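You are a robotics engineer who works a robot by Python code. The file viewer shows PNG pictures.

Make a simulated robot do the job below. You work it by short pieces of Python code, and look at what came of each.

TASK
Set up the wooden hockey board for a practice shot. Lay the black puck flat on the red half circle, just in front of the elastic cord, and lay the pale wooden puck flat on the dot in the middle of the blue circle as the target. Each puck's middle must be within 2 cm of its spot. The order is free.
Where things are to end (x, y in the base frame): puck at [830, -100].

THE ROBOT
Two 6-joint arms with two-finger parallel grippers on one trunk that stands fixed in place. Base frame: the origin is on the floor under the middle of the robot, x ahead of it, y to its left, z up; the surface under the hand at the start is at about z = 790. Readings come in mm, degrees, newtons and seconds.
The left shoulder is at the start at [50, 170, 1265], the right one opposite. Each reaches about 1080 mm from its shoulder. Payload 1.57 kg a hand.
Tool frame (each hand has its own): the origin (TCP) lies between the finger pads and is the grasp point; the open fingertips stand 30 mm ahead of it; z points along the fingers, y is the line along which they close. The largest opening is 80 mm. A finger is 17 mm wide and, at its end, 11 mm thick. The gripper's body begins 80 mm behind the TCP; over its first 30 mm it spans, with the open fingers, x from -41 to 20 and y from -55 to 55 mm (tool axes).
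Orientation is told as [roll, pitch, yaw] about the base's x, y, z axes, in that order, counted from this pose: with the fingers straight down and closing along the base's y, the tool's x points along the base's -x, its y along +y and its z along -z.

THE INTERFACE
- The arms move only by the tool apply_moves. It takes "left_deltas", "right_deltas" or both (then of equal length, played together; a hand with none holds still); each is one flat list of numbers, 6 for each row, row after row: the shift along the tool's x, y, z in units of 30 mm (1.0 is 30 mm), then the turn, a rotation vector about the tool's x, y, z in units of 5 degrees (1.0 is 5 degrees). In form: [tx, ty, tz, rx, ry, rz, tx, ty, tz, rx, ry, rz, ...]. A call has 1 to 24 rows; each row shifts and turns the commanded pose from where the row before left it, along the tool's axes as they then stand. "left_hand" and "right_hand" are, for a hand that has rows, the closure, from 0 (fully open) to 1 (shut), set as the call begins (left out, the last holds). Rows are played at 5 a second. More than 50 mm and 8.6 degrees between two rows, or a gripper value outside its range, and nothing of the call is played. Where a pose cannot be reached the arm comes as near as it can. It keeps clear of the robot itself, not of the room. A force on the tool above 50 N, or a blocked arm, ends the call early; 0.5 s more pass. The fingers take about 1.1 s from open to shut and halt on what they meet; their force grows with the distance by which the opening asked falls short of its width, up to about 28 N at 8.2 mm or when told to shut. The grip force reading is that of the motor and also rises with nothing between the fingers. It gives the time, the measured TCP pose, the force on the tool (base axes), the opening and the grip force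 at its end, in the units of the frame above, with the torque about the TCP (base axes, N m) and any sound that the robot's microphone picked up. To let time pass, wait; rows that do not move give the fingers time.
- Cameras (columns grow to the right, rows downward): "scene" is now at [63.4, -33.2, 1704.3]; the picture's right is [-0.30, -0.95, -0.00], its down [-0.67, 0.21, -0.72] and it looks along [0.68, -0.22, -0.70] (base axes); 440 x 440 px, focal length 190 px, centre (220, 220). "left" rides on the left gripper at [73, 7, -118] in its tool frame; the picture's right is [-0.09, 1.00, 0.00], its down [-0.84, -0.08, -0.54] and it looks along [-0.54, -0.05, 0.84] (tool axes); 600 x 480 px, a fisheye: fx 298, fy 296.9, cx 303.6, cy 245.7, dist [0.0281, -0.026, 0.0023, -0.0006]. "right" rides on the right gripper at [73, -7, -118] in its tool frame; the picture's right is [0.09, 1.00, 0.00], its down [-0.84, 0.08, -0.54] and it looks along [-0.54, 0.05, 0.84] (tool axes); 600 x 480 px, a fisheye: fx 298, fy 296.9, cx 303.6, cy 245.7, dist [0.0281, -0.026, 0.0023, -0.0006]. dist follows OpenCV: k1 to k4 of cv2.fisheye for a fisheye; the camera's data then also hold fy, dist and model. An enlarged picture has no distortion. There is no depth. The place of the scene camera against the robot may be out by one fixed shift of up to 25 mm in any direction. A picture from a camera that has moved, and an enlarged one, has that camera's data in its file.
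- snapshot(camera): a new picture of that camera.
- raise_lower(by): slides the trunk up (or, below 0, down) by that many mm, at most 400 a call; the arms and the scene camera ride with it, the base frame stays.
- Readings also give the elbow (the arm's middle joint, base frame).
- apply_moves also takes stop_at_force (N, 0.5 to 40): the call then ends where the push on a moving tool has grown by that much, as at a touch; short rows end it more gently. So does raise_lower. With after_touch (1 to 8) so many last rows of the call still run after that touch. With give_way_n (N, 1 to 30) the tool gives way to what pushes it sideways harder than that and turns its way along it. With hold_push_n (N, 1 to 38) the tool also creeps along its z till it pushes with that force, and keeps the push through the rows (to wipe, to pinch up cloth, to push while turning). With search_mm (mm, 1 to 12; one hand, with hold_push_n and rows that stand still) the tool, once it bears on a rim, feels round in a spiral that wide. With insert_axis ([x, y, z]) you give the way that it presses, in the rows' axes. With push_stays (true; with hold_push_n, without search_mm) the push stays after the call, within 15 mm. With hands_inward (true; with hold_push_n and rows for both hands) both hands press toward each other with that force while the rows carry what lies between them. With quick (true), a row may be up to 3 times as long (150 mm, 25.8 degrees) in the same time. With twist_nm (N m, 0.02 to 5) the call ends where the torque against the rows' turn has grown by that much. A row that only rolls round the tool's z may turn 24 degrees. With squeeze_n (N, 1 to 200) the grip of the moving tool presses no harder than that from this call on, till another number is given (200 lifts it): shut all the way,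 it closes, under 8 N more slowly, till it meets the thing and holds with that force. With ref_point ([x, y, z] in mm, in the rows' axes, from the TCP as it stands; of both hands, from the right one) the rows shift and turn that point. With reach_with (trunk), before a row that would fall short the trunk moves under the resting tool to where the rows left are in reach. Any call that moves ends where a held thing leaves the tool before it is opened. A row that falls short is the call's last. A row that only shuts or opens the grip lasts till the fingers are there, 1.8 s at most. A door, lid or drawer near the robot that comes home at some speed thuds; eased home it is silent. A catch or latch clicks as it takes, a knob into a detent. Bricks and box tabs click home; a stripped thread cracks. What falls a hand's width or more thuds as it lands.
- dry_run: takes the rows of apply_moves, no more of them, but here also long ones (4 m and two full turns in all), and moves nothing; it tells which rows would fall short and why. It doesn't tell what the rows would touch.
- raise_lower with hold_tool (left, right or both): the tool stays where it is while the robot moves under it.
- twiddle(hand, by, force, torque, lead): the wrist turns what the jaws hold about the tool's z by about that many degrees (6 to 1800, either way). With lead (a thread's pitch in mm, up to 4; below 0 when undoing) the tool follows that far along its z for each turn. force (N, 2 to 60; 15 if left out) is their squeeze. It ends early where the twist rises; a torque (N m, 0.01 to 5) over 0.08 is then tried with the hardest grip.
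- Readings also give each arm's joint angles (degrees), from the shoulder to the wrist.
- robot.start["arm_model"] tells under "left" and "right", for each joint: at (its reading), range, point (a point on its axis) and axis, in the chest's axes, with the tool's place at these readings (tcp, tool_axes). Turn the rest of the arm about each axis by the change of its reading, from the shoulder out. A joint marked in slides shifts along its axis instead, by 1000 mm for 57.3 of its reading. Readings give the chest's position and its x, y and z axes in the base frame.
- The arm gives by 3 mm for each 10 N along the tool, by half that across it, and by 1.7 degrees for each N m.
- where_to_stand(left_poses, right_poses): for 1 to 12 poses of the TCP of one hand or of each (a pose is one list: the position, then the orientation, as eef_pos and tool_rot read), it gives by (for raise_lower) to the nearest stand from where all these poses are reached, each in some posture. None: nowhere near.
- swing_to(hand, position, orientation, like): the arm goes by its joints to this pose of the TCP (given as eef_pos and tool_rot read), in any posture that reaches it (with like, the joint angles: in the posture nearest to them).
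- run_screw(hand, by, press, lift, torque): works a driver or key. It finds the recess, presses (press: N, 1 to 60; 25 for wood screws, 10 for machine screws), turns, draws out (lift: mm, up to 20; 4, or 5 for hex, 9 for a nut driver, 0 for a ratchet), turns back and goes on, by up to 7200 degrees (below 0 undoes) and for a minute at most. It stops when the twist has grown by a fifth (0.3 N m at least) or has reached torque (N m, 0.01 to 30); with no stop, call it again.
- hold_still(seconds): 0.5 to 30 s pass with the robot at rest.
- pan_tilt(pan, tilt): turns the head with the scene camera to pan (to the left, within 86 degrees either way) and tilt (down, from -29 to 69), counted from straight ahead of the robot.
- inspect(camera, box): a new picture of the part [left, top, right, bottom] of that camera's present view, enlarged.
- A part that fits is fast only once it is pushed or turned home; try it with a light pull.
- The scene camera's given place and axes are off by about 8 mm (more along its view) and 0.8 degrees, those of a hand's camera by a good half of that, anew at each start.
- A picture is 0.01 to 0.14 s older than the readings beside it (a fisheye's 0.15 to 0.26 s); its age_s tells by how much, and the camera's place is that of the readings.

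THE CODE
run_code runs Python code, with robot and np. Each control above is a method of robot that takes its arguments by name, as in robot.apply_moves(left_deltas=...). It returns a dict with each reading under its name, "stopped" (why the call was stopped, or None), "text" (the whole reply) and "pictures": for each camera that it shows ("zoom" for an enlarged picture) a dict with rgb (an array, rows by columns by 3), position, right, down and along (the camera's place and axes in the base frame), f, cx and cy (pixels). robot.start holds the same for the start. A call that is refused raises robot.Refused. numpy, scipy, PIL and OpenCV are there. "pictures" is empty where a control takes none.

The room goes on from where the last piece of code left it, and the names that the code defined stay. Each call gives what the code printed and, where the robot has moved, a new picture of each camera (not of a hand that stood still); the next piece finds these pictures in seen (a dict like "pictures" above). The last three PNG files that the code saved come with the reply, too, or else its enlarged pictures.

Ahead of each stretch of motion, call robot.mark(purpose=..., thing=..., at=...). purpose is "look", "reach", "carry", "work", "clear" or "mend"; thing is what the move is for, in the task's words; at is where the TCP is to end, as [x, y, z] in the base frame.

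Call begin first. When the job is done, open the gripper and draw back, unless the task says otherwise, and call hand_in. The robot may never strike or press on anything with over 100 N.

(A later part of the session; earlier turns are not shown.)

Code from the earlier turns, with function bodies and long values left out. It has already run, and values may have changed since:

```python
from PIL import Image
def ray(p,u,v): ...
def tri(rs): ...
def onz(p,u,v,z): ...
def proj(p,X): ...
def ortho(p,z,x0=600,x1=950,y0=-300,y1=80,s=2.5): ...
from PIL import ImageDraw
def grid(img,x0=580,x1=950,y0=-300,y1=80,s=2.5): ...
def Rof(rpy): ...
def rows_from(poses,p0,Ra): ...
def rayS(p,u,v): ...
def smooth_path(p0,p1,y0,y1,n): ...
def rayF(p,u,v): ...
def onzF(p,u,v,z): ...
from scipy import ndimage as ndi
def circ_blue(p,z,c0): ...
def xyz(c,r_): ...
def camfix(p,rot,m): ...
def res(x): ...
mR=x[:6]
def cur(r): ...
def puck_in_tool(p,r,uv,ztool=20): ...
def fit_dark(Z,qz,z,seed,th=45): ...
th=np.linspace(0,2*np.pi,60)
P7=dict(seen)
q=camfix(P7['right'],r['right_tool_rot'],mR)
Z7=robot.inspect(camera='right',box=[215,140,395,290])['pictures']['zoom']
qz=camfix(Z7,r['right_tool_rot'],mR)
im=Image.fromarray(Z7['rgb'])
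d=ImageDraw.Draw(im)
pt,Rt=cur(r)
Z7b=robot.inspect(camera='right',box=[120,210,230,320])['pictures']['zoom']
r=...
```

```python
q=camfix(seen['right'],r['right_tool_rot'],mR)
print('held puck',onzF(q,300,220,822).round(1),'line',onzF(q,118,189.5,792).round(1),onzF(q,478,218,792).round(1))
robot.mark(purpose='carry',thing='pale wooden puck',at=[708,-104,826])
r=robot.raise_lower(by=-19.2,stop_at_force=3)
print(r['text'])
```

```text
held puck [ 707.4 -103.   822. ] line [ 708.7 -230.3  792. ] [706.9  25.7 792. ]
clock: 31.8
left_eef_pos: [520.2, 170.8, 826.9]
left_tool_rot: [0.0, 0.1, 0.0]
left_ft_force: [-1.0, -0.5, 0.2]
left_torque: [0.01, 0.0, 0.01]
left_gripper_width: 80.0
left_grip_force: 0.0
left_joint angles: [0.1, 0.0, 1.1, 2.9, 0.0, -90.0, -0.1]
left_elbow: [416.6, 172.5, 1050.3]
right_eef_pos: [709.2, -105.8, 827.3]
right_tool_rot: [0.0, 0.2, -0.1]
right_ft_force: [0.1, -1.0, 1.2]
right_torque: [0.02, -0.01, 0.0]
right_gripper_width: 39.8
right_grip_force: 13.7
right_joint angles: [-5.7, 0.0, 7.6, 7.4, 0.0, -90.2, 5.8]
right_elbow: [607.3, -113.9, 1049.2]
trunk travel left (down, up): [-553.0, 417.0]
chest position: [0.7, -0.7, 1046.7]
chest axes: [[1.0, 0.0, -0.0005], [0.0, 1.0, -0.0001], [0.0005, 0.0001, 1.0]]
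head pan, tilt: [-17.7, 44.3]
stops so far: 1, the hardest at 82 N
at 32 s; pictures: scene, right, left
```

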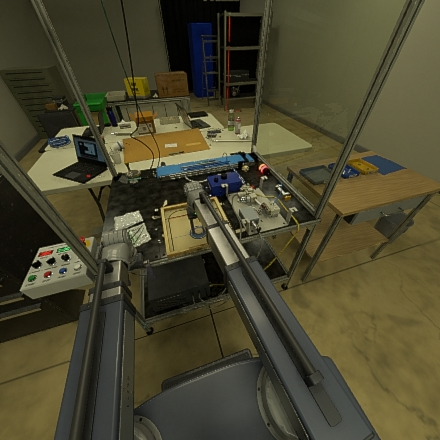

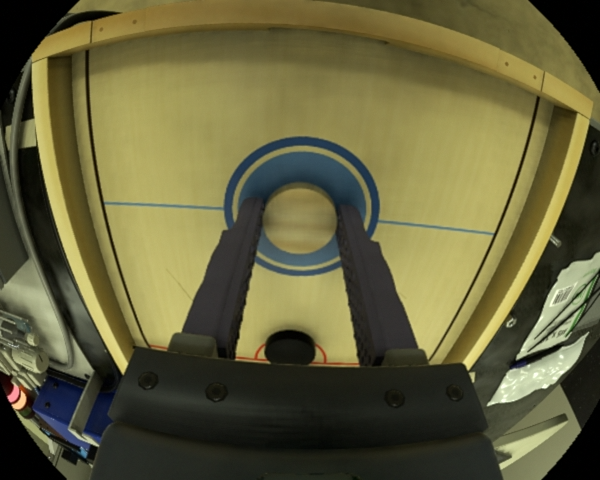

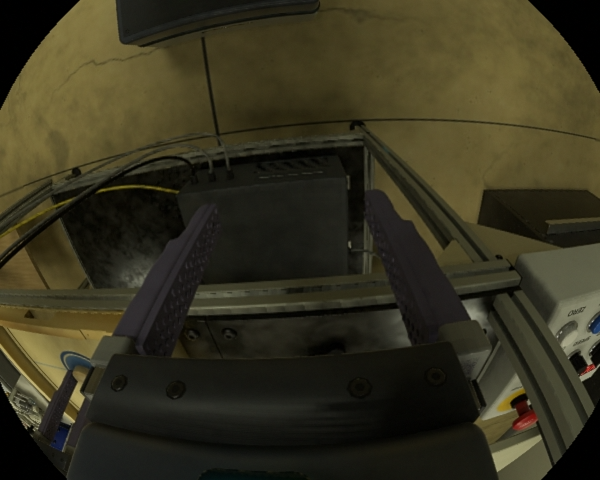

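```python
robot.mark(purpose='clear',thing='pale wooden puck',at=[709,-105,1007])
r=robot.apply_moves(right_deltas=[0]*6,right_hand=0)
print(r['right_eef_pos'],r['right_gripper_width'],r['right_ft_force'],r['stopped'])
if r['right_gripper_width']>50:
    r=robot.raise_lower(by=180)
print(r['text'])
```

```text
[708.0, -105.4, 826.3] 79.9 [0.9, -0.1, 0.1] None
clock: 35.3
left_eef_pos: [519.7, 171.3, 1006.2]
left_tool_rot: [0.0, 0.1, 0.0]
left_ft_force: [0.3, 0.8, 0.1]
left_torque: [0.0, 0.03, -0.03]
left_gripper_width: 80.0
left_grip_force: 0.1
left_joint angles: [0.1, 0.0, 1.1, 2.8, 0.0, -90.0, -0.1]
left_elbow: [419.6, 169.9, 1227.2]
right_eef_pos: [705.9, -104.9, 1006.7]
right_tool_rot: [-0.1, -0.2, -0.1]
right_ft_force: [-0.8, -0.5, -0.6]
right_torque: [0.02, 0.01, -0.01]
right_gripper_width: 79.9
right_grip_force: 0.0
right_joint angles: [-5.7, 0.0, 7.6, 7.3, -0.2, -89.7, 5.9]
right_elbow: [605.8, -112.1, 1228.1]
trunk travel left (down, up): [-733.0, 237.0]
chest position: [0.7, 0.1, 1226.9]
chest axes: [[1.0, 0.0, -0.0005], [0.0, 1.0, -0.0001], [0.0005, 0.0001, 1.0]]
head pan, tilt: [-17.7, 44.3]
stops so far: 1, the hardest at 82 N
at 35 s; pictures: scene, right, left
```

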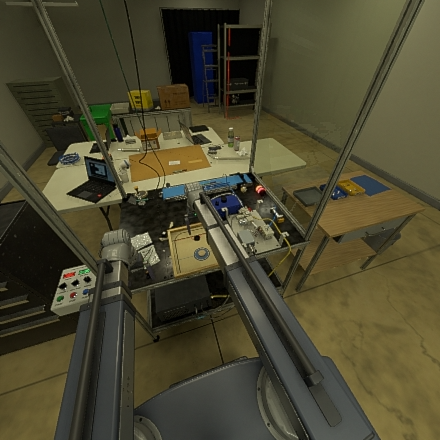

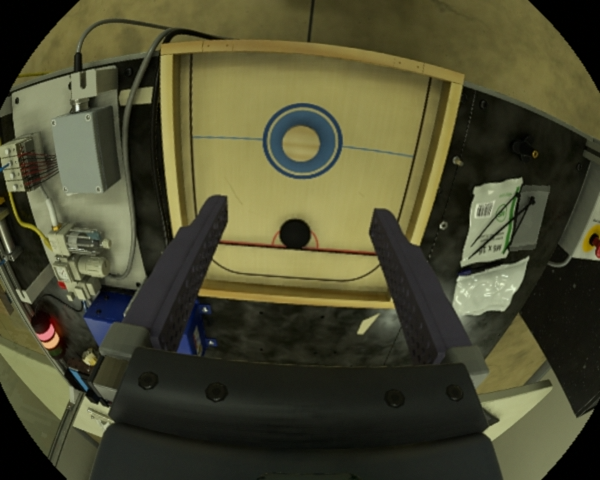

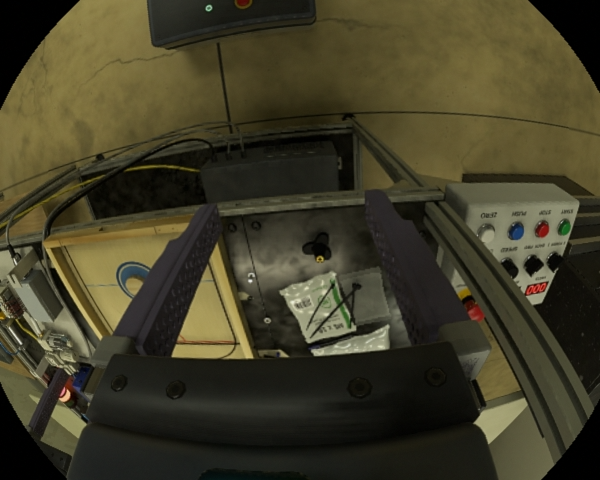

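```python
Z9=robot.inspect(camera='right',box=[215,90,385,270])['pictures']['zoom']
qz=camfix(Z9,r['right_tool_rot'],mR)
Image.fromarray(Z9['rgb']).save('z9.png')
grid(ortho(qz,792,x0=580)).save('o9.png')
s=4
def cen(z,c0,fn,R_=55):
    o=ortho(qz,z,c0[0]-R_,c0[0]+R_,c0[1]-R_,c0[1]+R_,s).astype(float)
    m=fn(o);return m,lambda m:(lambda c:(round(c0[0]+R_-c[0]/s,1),round(c0[1]+R_-c[1]/s,1),round(2*np.sqrt(m.sum()/np.pi)/s,1)))(ndi.center_of_mass(m))
m,f=cen(792,(709,-103),lambda o:(o[...,2]-o[...,0])>-15);print('blue circle',f(ndi.binary_fill_holes(ndi.binary_opening(m,iterations=2))))
m,f=cen(800,(709,-103),lambda o:(o[...,2]-o[...,0])<-15);lab,_=ndi.label(m);print('pale',f(lab==lab[220,220]))
m,f=cen(797,(828,-101),lambda o:o.mean(-1)<55);print('black',f(ndi.binary_opening(m,iterations=14)))
```

```text
blue circle (np.float64(709.1), np.float64(-102.9), np.float64(90.2))
pale (np.float64(708.9), np.float64(-104.6), np.float64(41.6))
black (np.float64(827.6), np.float64(-101.1), np.float64(44.2))
at 35 s; pictures: z9.png, o9.png
```

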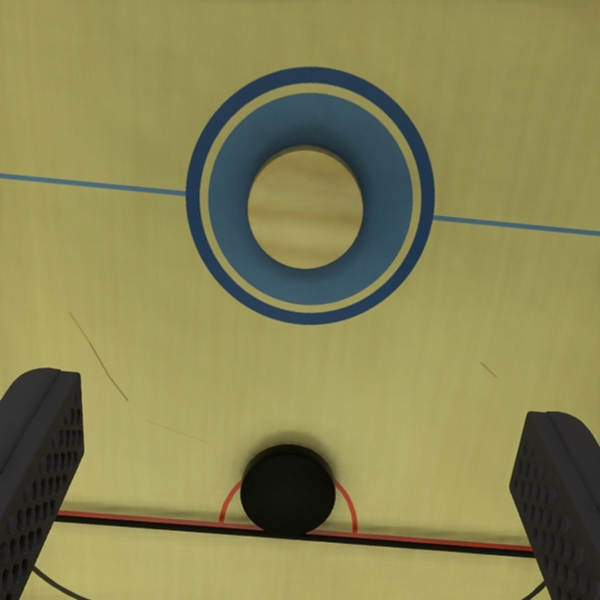

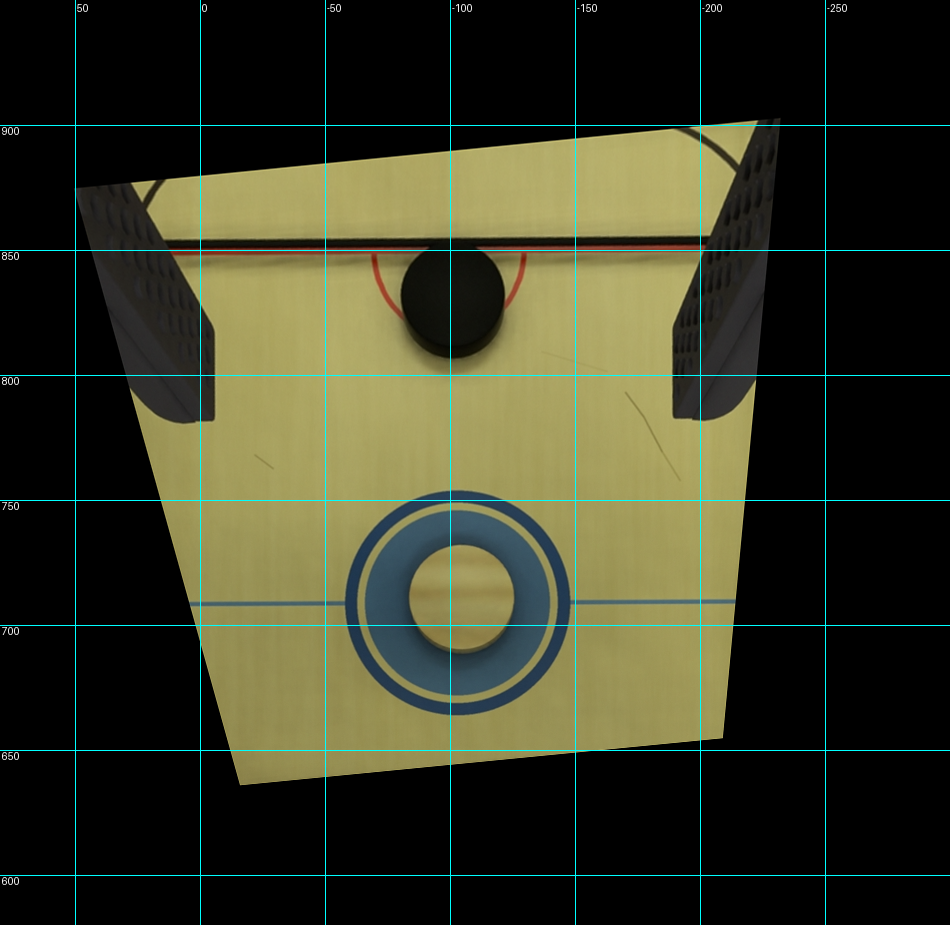

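Request:
hand_in()

```text
Handed in.
```

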